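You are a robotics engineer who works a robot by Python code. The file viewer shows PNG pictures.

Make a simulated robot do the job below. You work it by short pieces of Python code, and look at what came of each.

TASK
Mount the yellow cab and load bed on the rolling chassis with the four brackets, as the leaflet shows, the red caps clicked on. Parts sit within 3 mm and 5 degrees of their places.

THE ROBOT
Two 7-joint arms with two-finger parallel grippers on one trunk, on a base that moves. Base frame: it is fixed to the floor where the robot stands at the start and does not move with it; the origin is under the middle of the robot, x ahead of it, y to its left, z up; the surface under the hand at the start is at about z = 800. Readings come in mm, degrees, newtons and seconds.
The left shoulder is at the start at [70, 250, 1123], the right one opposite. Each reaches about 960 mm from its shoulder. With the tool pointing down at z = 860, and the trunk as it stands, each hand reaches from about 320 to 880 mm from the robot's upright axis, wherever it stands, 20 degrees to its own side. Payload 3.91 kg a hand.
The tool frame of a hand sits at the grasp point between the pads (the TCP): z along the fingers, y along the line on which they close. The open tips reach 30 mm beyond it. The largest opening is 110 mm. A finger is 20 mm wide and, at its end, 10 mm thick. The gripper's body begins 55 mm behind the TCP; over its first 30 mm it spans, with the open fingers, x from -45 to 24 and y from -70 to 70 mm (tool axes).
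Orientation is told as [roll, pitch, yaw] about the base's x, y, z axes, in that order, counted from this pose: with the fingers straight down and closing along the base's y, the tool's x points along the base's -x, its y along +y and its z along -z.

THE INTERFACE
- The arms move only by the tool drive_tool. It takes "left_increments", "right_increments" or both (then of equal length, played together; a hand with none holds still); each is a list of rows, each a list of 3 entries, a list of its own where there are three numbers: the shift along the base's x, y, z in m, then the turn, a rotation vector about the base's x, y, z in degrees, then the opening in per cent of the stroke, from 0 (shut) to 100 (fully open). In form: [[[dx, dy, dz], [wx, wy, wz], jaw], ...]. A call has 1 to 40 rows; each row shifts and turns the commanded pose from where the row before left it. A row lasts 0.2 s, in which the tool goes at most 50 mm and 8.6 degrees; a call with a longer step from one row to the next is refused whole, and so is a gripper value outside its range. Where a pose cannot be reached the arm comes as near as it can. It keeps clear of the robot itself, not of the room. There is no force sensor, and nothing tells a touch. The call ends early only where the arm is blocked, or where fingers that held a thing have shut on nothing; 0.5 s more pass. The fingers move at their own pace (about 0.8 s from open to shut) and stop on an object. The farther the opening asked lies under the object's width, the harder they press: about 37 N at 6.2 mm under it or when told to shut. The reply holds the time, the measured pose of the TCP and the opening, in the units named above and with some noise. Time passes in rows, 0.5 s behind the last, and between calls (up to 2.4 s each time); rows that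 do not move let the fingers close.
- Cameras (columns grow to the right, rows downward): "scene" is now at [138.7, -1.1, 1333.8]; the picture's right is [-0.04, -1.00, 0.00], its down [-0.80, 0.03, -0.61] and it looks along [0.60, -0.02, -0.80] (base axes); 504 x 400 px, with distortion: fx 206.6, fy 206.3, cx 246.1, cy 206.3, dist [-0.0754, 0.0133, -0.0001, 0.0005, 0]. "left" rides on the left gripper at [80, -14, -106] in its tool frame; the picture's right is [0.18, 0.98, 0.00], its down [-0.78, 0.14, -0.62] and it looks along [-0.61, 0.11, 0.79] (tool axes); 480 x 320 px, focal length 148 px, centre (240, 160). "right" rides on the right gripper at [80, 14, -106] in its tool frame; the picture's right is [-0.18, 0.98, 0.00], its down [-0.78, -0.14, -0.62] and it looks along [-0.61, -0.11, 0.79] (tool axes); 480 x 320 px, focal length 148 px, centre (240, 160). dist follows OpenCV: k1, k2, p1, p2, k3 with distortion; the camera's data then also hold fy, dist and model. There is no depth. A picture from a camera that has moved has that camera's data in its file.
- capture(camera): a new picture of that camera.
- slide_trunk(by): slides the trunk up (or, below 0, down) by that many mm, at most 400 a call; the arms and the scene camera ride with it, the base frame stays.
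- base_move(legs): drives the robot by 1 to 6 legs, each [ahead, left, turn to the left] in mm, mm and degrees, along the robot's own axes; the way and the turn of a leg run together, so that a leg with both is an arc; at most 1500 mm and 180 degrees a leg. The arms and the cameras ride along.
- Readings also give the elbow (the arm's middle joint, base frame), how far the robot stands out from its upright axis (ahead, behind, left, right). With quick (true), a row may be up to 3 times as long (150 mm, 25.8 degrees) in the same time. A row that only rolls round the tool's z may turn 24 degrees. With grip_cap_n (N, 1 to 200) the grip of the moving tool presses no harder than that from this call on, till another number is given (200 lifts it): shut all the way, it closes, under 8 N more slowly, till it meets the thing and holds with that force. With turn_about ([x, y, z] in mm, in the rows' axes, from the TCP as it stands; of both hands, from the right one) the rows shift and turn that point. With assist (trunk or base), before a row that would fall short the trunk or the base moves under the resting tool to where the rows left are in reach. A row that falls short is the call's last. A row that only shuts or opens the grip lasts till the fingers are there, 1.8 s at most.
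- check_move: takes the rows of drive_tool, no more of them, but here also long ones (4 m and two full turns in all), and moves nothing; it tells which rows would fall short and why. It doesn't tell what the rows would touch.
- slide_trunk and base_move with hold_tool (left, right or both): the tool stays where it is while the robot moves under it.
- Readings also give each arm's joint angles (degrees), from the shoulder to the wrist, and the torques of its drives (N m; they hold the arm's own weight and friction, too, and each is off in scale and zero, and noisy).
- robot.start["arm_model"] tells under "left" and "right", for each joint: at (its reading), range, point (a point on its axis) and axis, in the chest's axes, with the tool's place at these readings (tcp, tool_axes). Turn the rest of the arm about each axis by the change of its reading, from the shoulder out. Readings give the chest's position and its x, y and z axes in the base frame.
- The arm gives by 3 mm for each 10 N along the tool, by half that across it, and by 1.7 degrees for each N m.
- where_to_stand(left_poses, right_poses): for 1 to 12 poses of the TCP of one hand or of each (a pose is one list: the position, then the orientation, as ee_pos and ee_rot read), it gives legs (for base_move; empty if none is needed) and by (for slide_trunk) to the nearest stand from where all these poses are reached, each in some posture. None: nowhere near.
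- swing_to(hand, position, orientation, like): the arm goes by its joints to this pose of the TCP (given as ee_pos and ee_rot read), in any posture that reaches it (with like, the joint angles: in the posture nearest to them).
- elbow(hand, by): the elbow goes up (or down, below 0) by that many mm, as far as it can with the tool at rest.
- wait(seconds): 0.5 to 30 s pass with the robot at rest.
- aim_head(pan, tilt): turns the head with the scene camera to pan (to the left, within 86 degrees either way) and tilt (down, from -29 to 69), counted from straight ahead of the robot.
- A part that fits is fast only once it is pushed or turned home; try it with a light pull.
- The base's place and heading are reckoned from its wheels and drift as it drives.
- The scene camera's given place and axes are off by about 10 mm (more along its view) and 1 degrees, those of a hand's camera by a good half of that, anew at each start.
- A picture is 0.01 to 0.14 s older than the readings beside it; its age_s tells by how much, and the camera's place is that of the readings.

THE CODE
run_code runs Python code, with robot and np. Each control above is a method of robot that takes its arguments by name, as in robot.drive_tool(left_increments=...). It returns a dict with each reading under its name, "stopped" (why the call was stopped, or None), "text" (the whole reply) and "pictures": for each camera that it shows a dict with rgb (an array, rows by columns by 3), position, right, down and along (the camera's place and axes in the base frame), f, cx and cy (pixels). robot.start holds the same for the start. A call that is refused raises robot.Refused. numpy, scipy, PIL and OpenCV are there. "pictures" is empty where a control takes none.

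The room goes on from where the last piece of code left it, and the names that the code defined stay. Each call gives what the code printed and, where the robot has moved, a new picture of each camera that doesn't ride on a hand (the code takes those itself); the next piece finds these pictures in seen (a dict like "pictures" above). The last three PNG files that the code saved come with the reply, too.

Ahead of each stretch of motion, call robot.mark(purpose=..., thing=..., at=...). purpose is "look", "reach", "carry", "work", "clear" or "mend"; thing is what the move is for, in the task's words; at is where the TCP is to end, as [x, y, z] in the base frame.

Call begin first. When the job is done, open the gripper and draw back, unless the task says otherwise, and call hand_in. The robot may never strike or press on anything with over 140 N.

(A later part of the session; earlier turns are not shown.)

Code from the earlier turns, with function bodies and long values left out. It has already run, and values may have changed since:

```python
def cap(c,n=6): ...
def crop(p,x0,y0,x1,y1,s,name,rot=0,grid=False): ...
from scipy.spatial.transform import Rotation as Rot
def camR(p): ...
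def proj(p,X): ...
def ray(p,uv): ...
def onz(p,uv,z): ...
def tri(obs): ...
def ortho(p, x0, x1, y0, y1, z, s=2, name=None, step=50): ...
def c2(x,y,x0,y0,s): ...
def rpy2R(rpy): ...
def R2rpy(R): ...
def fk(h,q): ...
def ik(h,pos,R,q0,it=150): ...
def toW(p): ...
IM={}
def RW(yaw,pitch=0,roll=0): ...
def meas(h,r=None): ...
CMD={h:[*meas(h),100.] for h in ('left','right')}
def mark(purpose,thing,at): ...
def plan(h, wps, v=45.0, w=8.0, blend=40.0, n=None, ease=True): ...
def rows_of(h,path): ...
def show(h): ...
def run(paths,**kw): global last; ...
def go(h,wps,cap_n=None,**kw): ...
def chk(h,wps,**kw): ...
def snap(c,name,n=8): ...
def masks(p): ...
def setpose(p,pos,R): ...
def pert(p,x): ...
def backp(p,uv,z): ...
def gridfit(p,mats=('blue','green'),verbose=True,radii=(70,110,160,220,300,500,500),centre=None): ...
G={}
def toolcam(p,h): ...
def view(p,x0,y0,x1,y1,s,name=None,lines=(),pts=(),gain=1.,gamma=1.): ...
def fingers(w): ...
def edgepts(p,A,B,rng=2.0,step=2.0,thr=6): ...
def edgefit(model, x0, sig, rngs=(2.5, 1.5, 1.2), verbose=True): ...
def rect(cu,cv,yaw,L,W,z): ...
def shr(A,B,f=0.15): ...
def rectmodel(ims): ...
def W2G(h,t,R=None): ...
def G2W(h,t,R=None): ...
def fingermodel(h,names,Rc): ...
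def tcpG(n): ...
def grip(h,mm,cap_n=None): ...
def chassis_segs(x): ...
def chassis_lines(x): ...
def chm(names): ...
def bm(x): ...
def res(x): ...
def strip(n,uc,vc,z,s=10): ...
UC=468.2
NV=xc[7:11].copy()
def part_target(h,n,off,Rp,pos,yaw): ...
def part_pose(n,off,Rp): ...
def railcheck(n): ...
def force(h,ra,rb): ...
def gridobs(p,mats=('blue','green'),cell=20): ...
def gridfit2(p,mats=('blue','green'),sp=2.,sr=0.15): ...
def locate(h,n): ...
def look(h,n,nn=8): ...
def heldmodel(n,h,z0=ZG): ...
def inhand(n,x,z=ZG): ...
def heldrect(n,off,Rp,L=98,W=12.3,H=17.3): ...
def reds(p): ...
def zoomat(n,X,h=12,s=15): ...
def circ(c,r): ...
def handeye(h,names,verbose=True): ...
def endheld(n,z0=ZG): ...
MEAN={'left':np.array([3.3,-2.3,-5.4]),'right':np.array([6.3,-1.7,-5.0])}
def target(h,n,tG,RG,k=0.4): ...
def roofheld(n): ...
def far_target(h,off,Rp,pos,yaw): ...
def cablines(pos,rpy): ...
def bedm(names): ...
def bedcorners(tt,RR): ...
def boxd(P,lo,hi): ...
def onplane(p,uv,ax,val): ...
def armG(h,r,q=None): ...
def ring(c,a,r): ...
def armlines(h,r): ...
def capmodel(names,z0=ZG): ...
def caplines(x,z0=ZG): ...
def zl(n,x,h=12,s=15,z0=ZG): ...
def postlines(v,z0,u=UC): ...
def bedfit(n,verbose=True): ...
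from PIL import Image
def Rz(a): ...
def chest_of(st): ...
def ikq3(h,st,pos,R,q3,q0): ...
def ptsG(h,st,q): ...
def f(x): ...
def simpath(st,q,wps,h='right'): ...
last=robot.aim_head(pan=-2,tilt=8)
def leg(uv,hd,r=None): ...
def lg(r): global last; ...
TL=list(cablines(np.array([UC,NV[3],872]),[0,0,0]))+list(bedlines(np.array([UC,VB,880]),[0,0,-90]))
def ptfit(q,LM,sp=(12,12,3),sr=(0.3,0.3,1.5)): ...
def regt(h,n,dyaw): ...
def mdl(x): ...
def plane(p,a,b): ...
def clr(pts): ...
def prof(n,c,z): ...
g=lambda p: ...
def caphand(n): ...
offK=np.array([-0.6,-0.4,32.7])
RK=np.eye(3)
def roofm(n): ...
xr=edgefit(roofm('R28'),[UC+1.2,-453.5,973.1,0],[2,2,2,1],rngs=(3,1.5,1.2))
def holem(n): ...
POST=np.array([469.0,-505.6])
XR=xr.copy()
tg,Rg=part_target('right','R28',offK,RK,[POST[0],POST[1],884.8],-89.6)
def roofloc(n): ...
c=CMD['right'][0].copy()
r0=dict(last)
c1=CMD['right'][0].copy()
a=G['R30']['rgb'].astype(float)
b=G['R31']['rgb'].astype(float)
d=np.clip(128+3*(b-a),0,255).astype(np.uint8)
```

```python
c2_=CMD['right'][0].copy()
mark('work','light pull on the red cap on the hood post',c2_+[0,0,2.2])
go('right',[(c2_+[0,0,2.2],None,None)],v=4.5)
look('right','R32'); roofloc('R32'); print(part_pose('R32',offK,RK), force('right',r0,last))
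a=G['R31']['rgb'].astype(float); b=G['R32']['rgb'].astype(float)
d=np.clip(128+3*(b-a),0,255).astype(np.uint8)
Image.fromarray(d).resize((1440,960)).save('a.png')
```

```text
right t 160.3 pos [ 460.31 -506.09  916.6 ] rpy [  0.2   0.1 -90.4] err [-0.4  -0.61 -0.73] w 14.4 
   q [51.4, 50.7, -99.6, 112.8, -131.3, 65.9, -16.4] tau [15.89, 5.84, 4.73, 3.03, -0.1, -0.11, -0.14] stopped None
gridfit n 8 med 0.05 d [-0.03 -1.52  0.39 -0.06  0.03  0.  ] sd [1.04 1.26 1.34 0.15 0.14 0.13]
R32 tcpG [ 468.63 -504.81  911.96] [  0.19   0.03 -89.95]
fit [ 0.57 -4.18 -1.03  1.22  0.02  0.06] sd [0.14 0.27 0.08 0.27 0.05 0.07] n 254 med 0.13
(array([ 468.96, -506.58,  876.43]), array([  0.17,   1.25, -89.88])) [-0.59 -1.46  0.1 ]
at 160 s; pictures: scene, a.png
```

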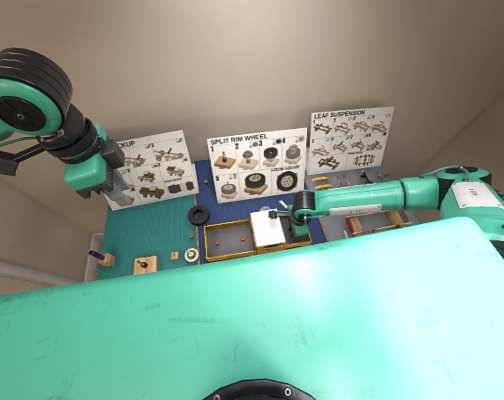

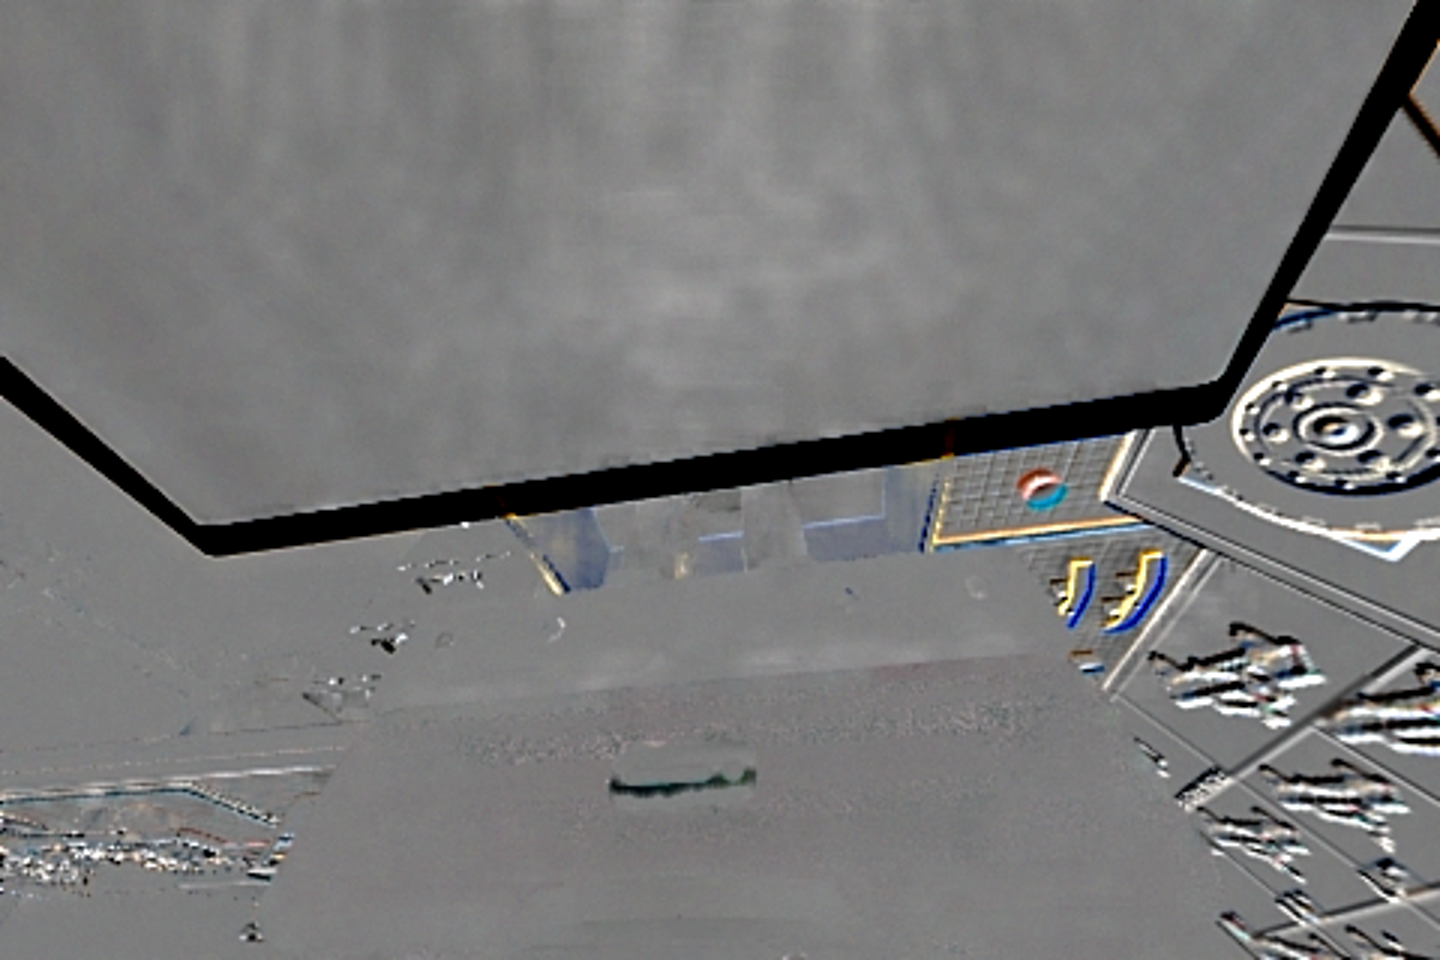

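```python
locate('right','R32'); edgefit(roofm('R32'),XR+[0,2,1,0],[2,2,2,1],rngs=(6,2,1.2))
c3=CMD['right'][0].copy()
mark('work','press the red cap and cab back onto the seat',c3+[0,0,-4.7])
go('right',[(c3+[0,0,-4.7],None,None)],v=3.5)
look('right','R33'); print(part_pose('R33',offK,RK)); edgefit(roofm('R33'),XR,[2,2,2,1],rngs=(6,2,1.2)); roofloc('R33'); print(part_pose('R33',offK,RK), force('right',r0,last))
a=G['R30']['rgb'].astype(float); b=G['R33']['rgb'].astype(float)
d=np.clip(128+3*(b-a),0,255).astype(np.uint8)
Image.fromarray(d).resize((960,640)).save('a.png')
```

```text
gridfit n 8 med 0.05 d [-0.03 -1.52  0.39 -0.06  0.03  0.  ] sd [1.04 1.26 1.34 0.15 0.14 0.13]
R32 tcpG [ 468.63 -504.81  911.96] [  0.19   0.03 -89.95]
fit [ 468.7  -450.31  974.37    0.06] sd [0.05 0.05 0.03 0.08] n 237 med 0.11
right t 161.1 pos [ 462.06 -507.29  913.5 ] rpy [  0.2   0.1 -90.4] err [ 1.35 -1.81  0.87] w 14.4 
   q [51.0, 50.5, -99.7, 112.1, -131.6, 65.5, -16.5] tau [14.52, 5.01, 4.18, 1.89, -0.14, -0.27, 0.04] stopped None
gridfit n 2 med 0.05 d [-1.59 -0.59 -0.22 -0.01  0.03 -0.04] sd [1.28 1.54 1.52 0.14 0.15 0.15]
R33 tcpG [ 468.77 -504.96  908.16] [  0.19   0.08 -89.98]
(array([ 468.48, -505.51,  875.46]), array([  0.19,   0.08, -89.98]))
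fit [ 468.86 -453.73  973.19    0.04] sd [0.04 0.05 0.02 0.08] n 250 med 0.06
fit [ 0.42  0.44 -0.15  0.01  0.02  0.08] sd [0.14 0.08 0.04 0.05 0.05 0.08] n 252 med 0.07
(array([ 468.97, -505.06,  875.3 ]), array([  0.17,   0.1 , -89.9 ])) [ 0.72  0.08 -5.85]
at 161 s; pictures: scene, a.png
```

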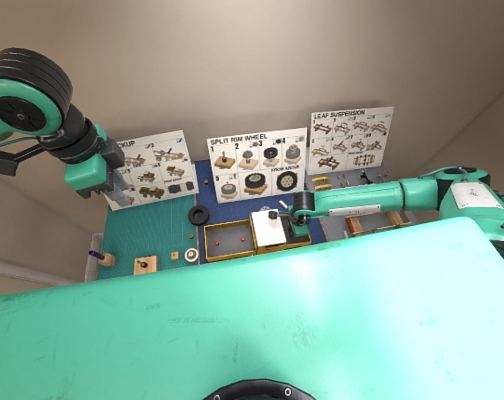

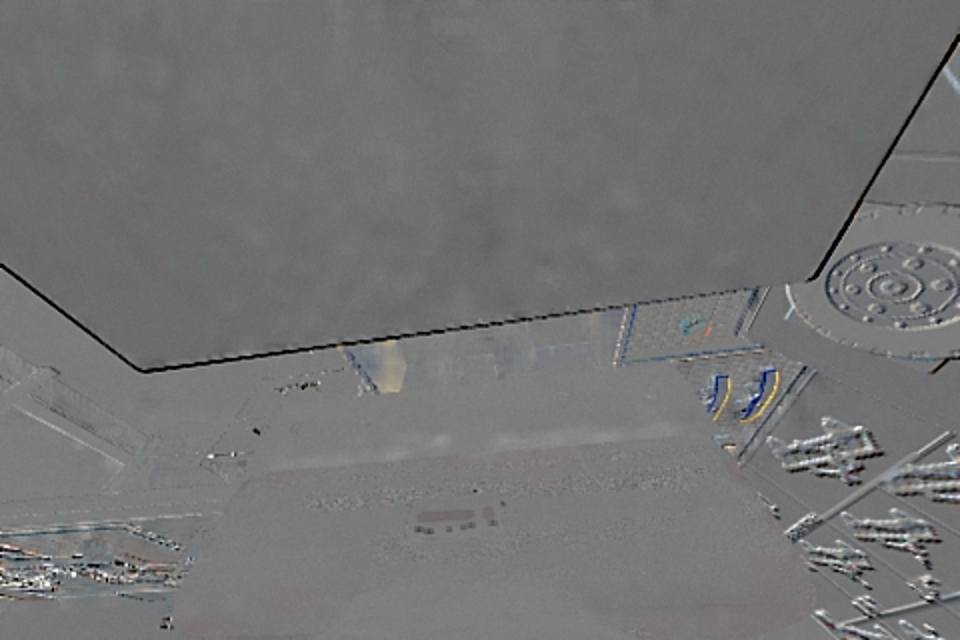

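```python
c4=CMD['right'][0].copy(); end=np.array([495,-560,1100.])
mark('clear','red cap on the hood post',end)
p1=[(c4+[0,0,0.4*(i+1)],CMD['right'][1],30/1.1) for i in range(3)]
save=list(CMD['right']); CMD['right']=list(p1[-1])
p2=plan('right',[(c4+[0,-2,95],None,45),(end,None,70)],v=34)
CMD['right']=save
run({'right':p1+[p1[-1]]+p2})
look('right','R34')
CL=caplines([UC,NV[3],7.45,14],875)+caplines([UC,NV[1],7.45,14],883)+caplines([UC,NV[0],7.45,14],883)
view(G['R34'],120,0,360,150,6,'a.png',gamma=0.8,lines=TL+CL)
snap('left','L43',16); view(IM['L43'],120,40,360,200,6,'b.png',gamma=0.8)
snap('scene','S9',16); view(IM['S9'],190,180,350,270,8,'c.png',gamma=0.8)
```

```text
right t 164.4 pos [ 495.49 -561.97 1101.  ] rpy [  0.2   0.2 -90.4] err [ 0.49 -1.97  1.  ] w 70.9 
   q [66.7, 64.9, -90.1, 126.3, -111.0, 78.8, -26.3] tau [14.93, 4.33, 5.86, -0.25, -0.17, -0.08, 0.13] stopped None
gridfit n 36 med 0.1 d [-1.79 -1.43 -0.95 -0.04 -0.02  0.06] sd [0.92 1.   0.43 0.13 0.12 0.05]
R34 tcpG [ 502.63 -560.27 1095.  ] [  0.24   0.15 -89.88]
at 164 s; pictures: scene, a.png, b.png, c.png
```

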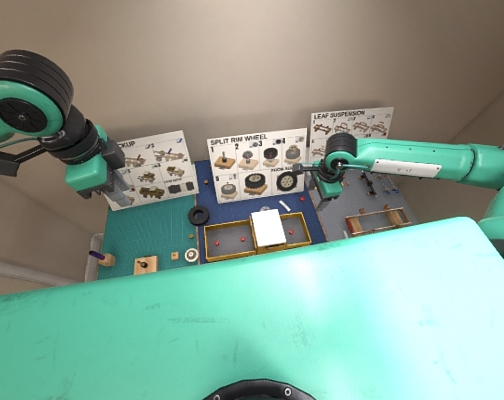

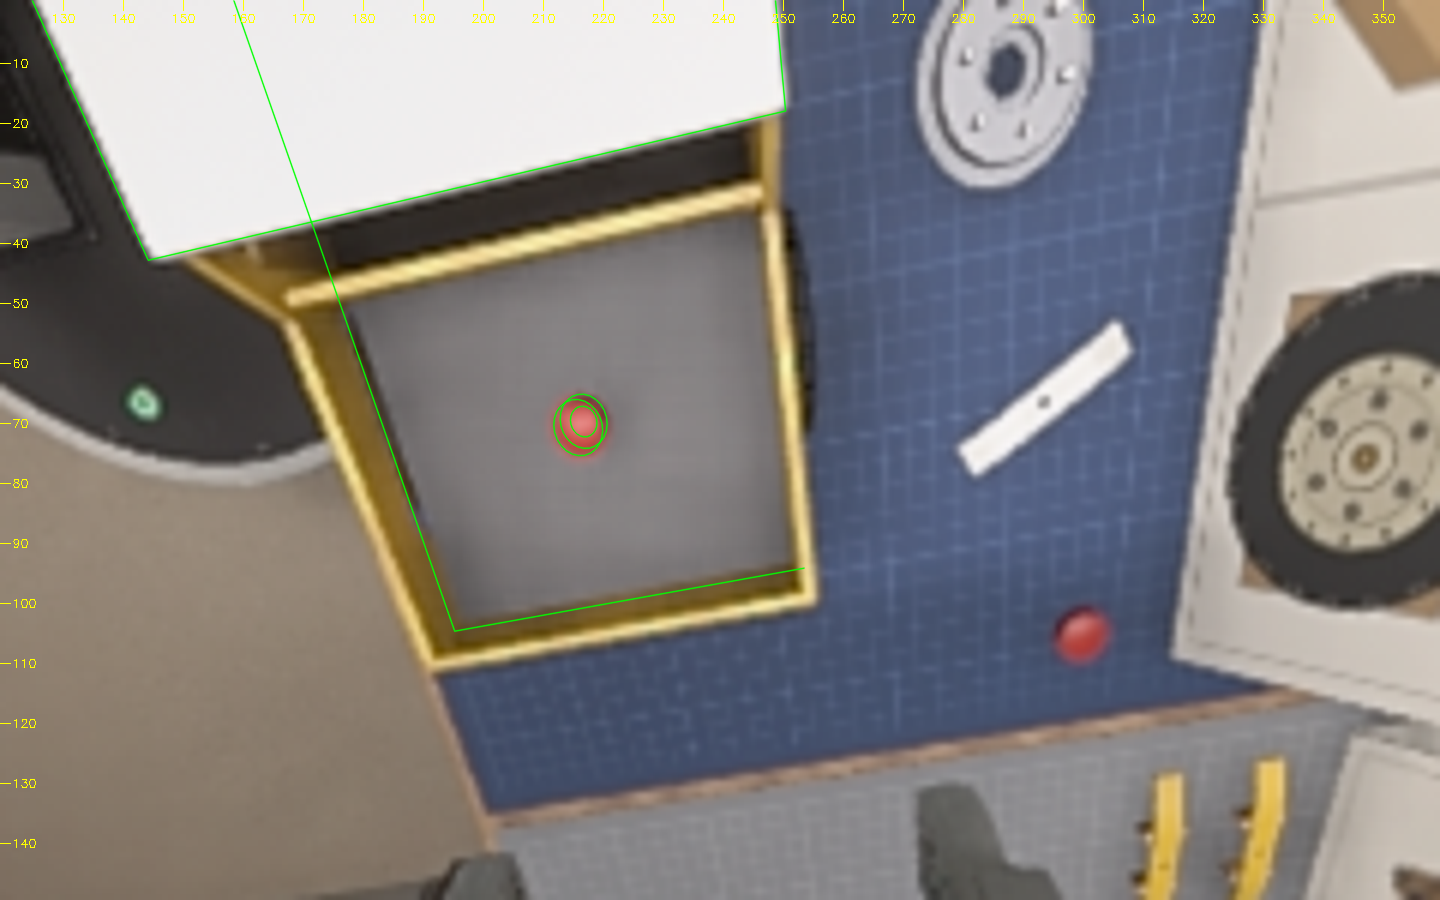

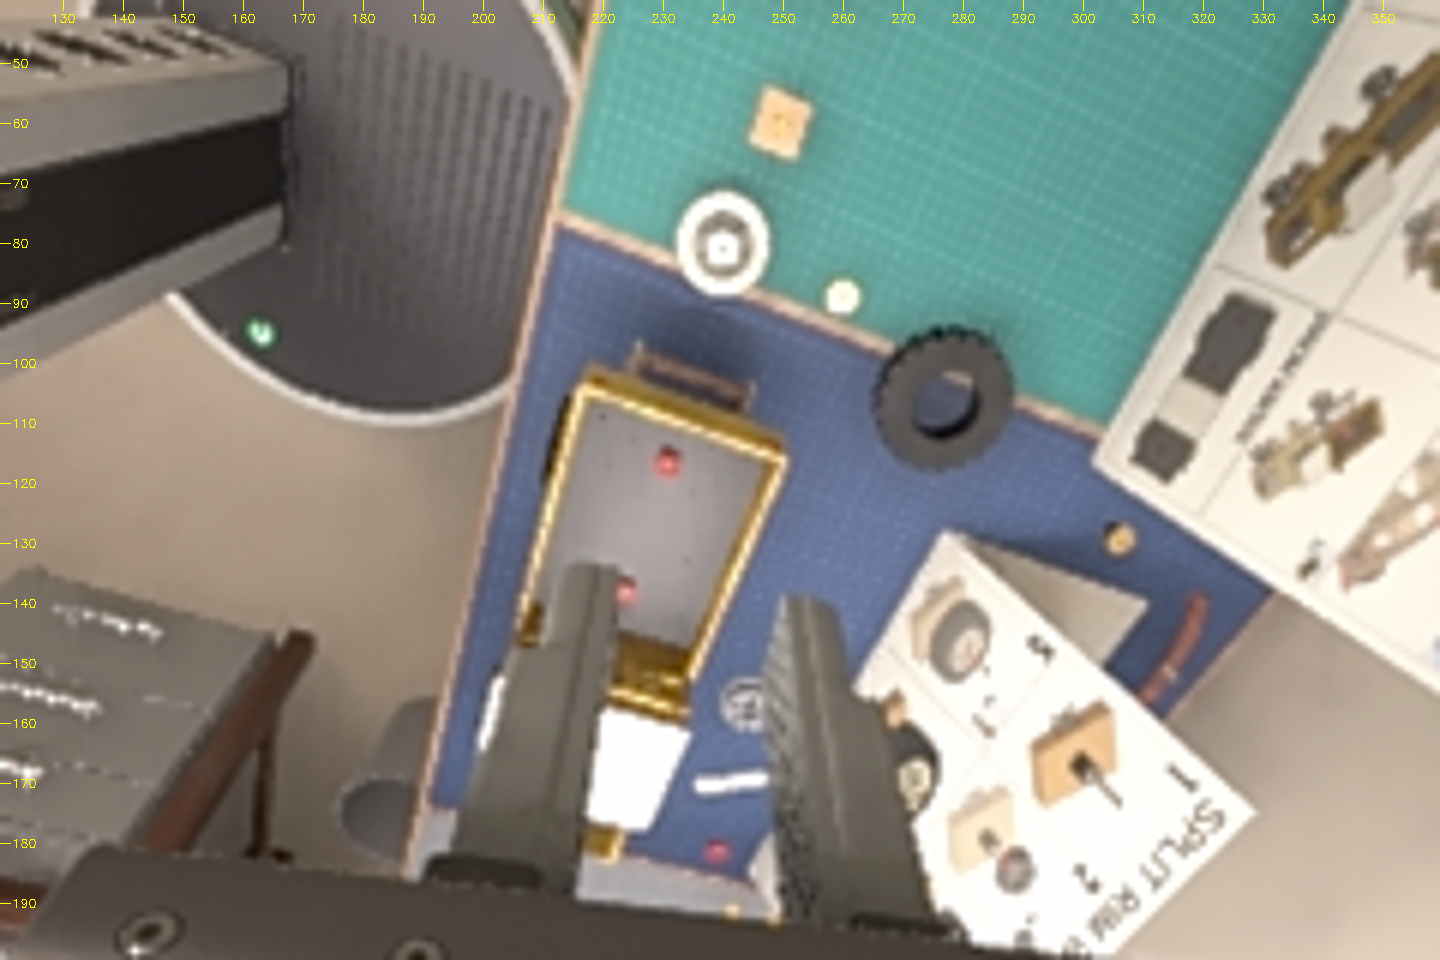

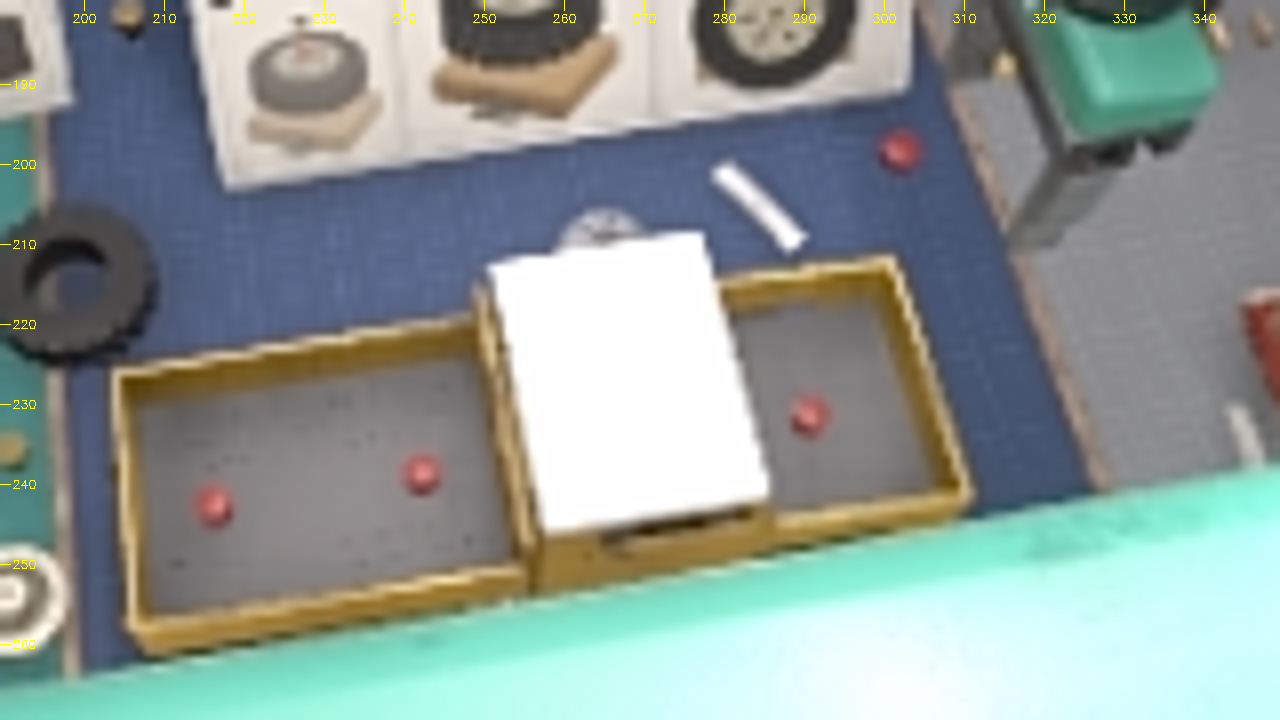

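```python
def bedm(n,v0,v1,floor=True):
    def m(x):
        p=G[n]; R=Rot.from_rotvec(x[3:6],degrees=True).as_matrix(); c=np.array([UC,NV[1],883.]); f=lambda u,v,z:c+x[:3]+R@(np.array([u,v,z])-c)
        out=[]
        for s in(-1,1):
            out+=[(p,f(UC+s*64,v0,920),f(UC+s*64,v1,920)),(p,f(UC+s*61,v0,920),f(UC+s*61,v1,920)),(p,f(UC+s*61,v0,883),f(UC+s*61,v1,883))]
        out.append((p,f(UC-58,-346.8,883),f(UC-27,-346.8,883))); out.append((p,f(UC+27,-346.8,883),f(UC+58,-346.8,883)))
        return out
    return m
for n in ['L33','L34','L35','L38','L39','L40','L41']:
    x=edgefit(bedm(n,-235 if n>'L36' else -180,-340),np.zeros(6),[2,2,2,1,1,1],rngs=(2,1.2,1.0),verbose=False); t,R=tcpG(n)
    Rb=Rot.from_rotvec(x[3:6],degrees=True).as_matrix(); c=np.array([UC,NV[1],883.]); tip=t+R@np.array([1.16,0.15,35.22])
    print(n,'bed',x,'tip',tip,'tip rel bed',c+Rb.T@(tip-c-x[:3]))
tiles=[]
for n in ['R21','R26','R27']:
    for v in NV[:2]:
        u=proj(G[n],[UC,v,890]).astype(int); x0=max(u[0]-14,0); y0=max(u[1]-12,0)
        tiles.append(view(G[n],x0,y0,x0+28,y0+24,16,gamma=0.7,lines=caplines([UC,v,7.45,14],883)))
Image.fromarray(np.vstack([np.hstack(tiles[0::2]),np.hstack(tiles[1::2])])).save('a.png')
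for v in NV[:2]:
    for ns in (['R21'],['R26'],['R27'],['R21','R26','R27']): edgefit(capmodel(ns,883),[UC,v,7.45,14],[1.5,1.5,0.3,2],rngs=(1.5,1.2))
edgefit(roofm('R34'),[UC,-454,973.1,0],[2,2,2,1],rngs=(2,1.2))
```

```text
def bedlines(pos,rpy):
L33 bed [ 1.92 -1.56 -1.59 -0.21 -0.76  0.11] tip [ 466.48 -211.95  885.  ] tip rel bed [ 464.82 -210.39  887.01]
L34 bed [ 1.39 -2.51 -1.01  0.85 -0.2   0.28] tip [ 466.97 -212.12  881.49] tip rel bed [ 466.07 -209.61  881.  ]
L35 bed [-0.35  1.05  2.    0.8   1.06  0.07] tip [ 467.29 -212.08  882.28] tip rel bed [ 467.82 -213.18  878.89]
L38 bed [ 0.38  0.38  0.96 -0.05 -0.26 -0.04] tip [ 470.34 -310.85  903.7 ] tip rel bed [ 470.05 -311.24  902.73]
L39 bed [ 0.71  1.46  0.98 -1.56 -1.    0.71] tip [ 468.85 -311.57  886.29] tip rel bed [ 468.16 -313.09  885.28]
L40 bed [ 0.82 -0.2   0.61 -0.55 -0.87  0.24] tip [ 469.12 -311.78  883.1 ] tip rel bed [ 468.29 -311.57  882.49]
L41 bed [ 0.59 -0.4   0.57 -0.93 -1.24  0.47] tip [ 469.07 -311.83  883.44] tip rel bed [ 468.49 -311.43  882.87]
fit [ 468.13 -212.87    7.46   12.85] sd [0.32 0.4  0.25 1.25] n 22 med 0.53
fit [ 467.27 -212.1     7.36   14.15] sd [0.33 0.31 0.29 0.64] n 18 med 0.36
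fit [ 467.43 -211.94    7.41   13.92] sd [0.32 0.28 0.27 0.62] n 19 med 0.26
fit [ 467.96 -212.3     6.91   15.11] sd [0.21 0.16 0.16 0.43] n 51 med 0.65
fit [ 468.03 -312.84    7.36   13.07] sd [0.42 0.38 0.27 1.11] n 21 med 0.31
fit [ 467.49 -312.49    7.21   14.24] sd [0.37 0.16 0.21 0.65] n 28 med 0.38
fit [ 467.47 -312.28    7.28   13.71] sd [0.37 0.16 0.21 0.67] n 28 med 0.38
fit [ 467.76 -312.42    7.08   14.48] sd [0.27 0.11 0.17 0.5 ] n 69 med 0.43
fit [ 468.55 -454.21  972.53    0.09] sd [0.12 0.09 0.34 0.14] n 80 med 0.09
at 164 s; pictures: a.png
```

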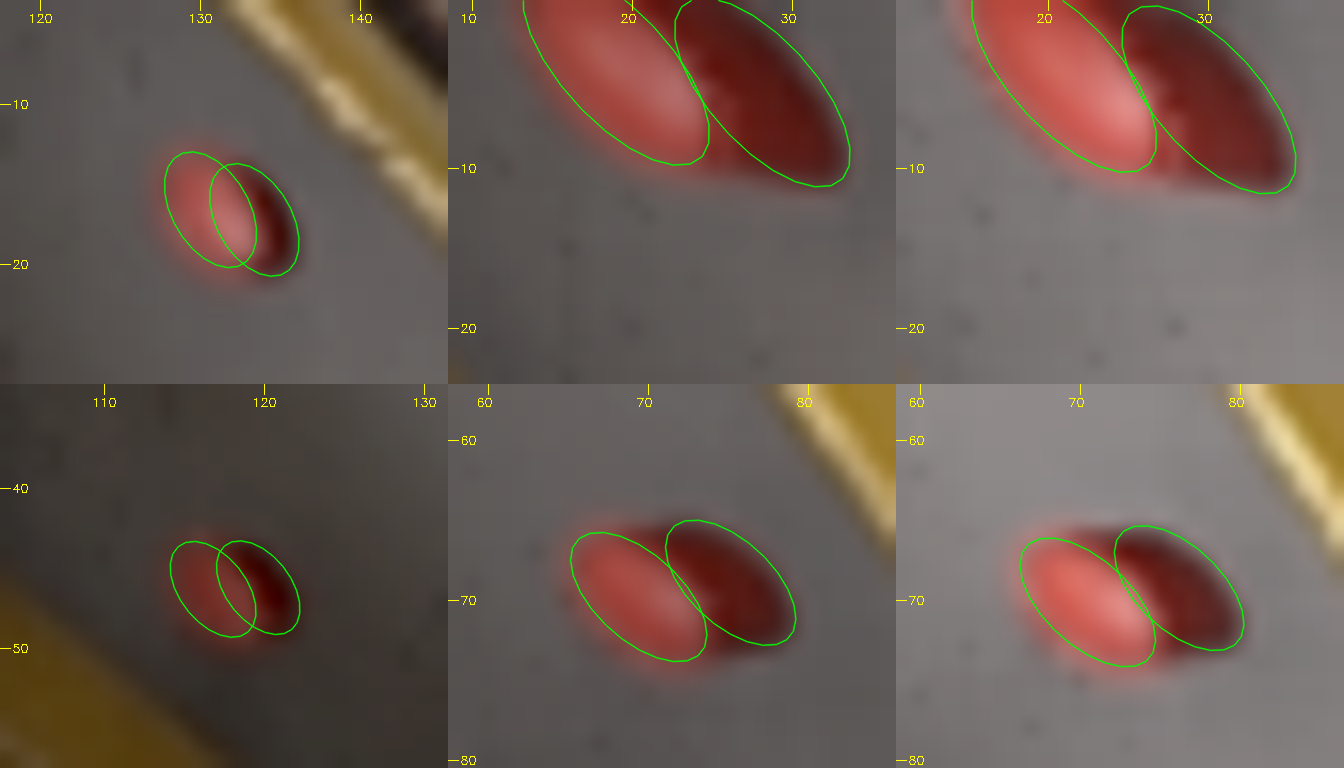

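Request:
hand_in()

```text
Handed in.
```

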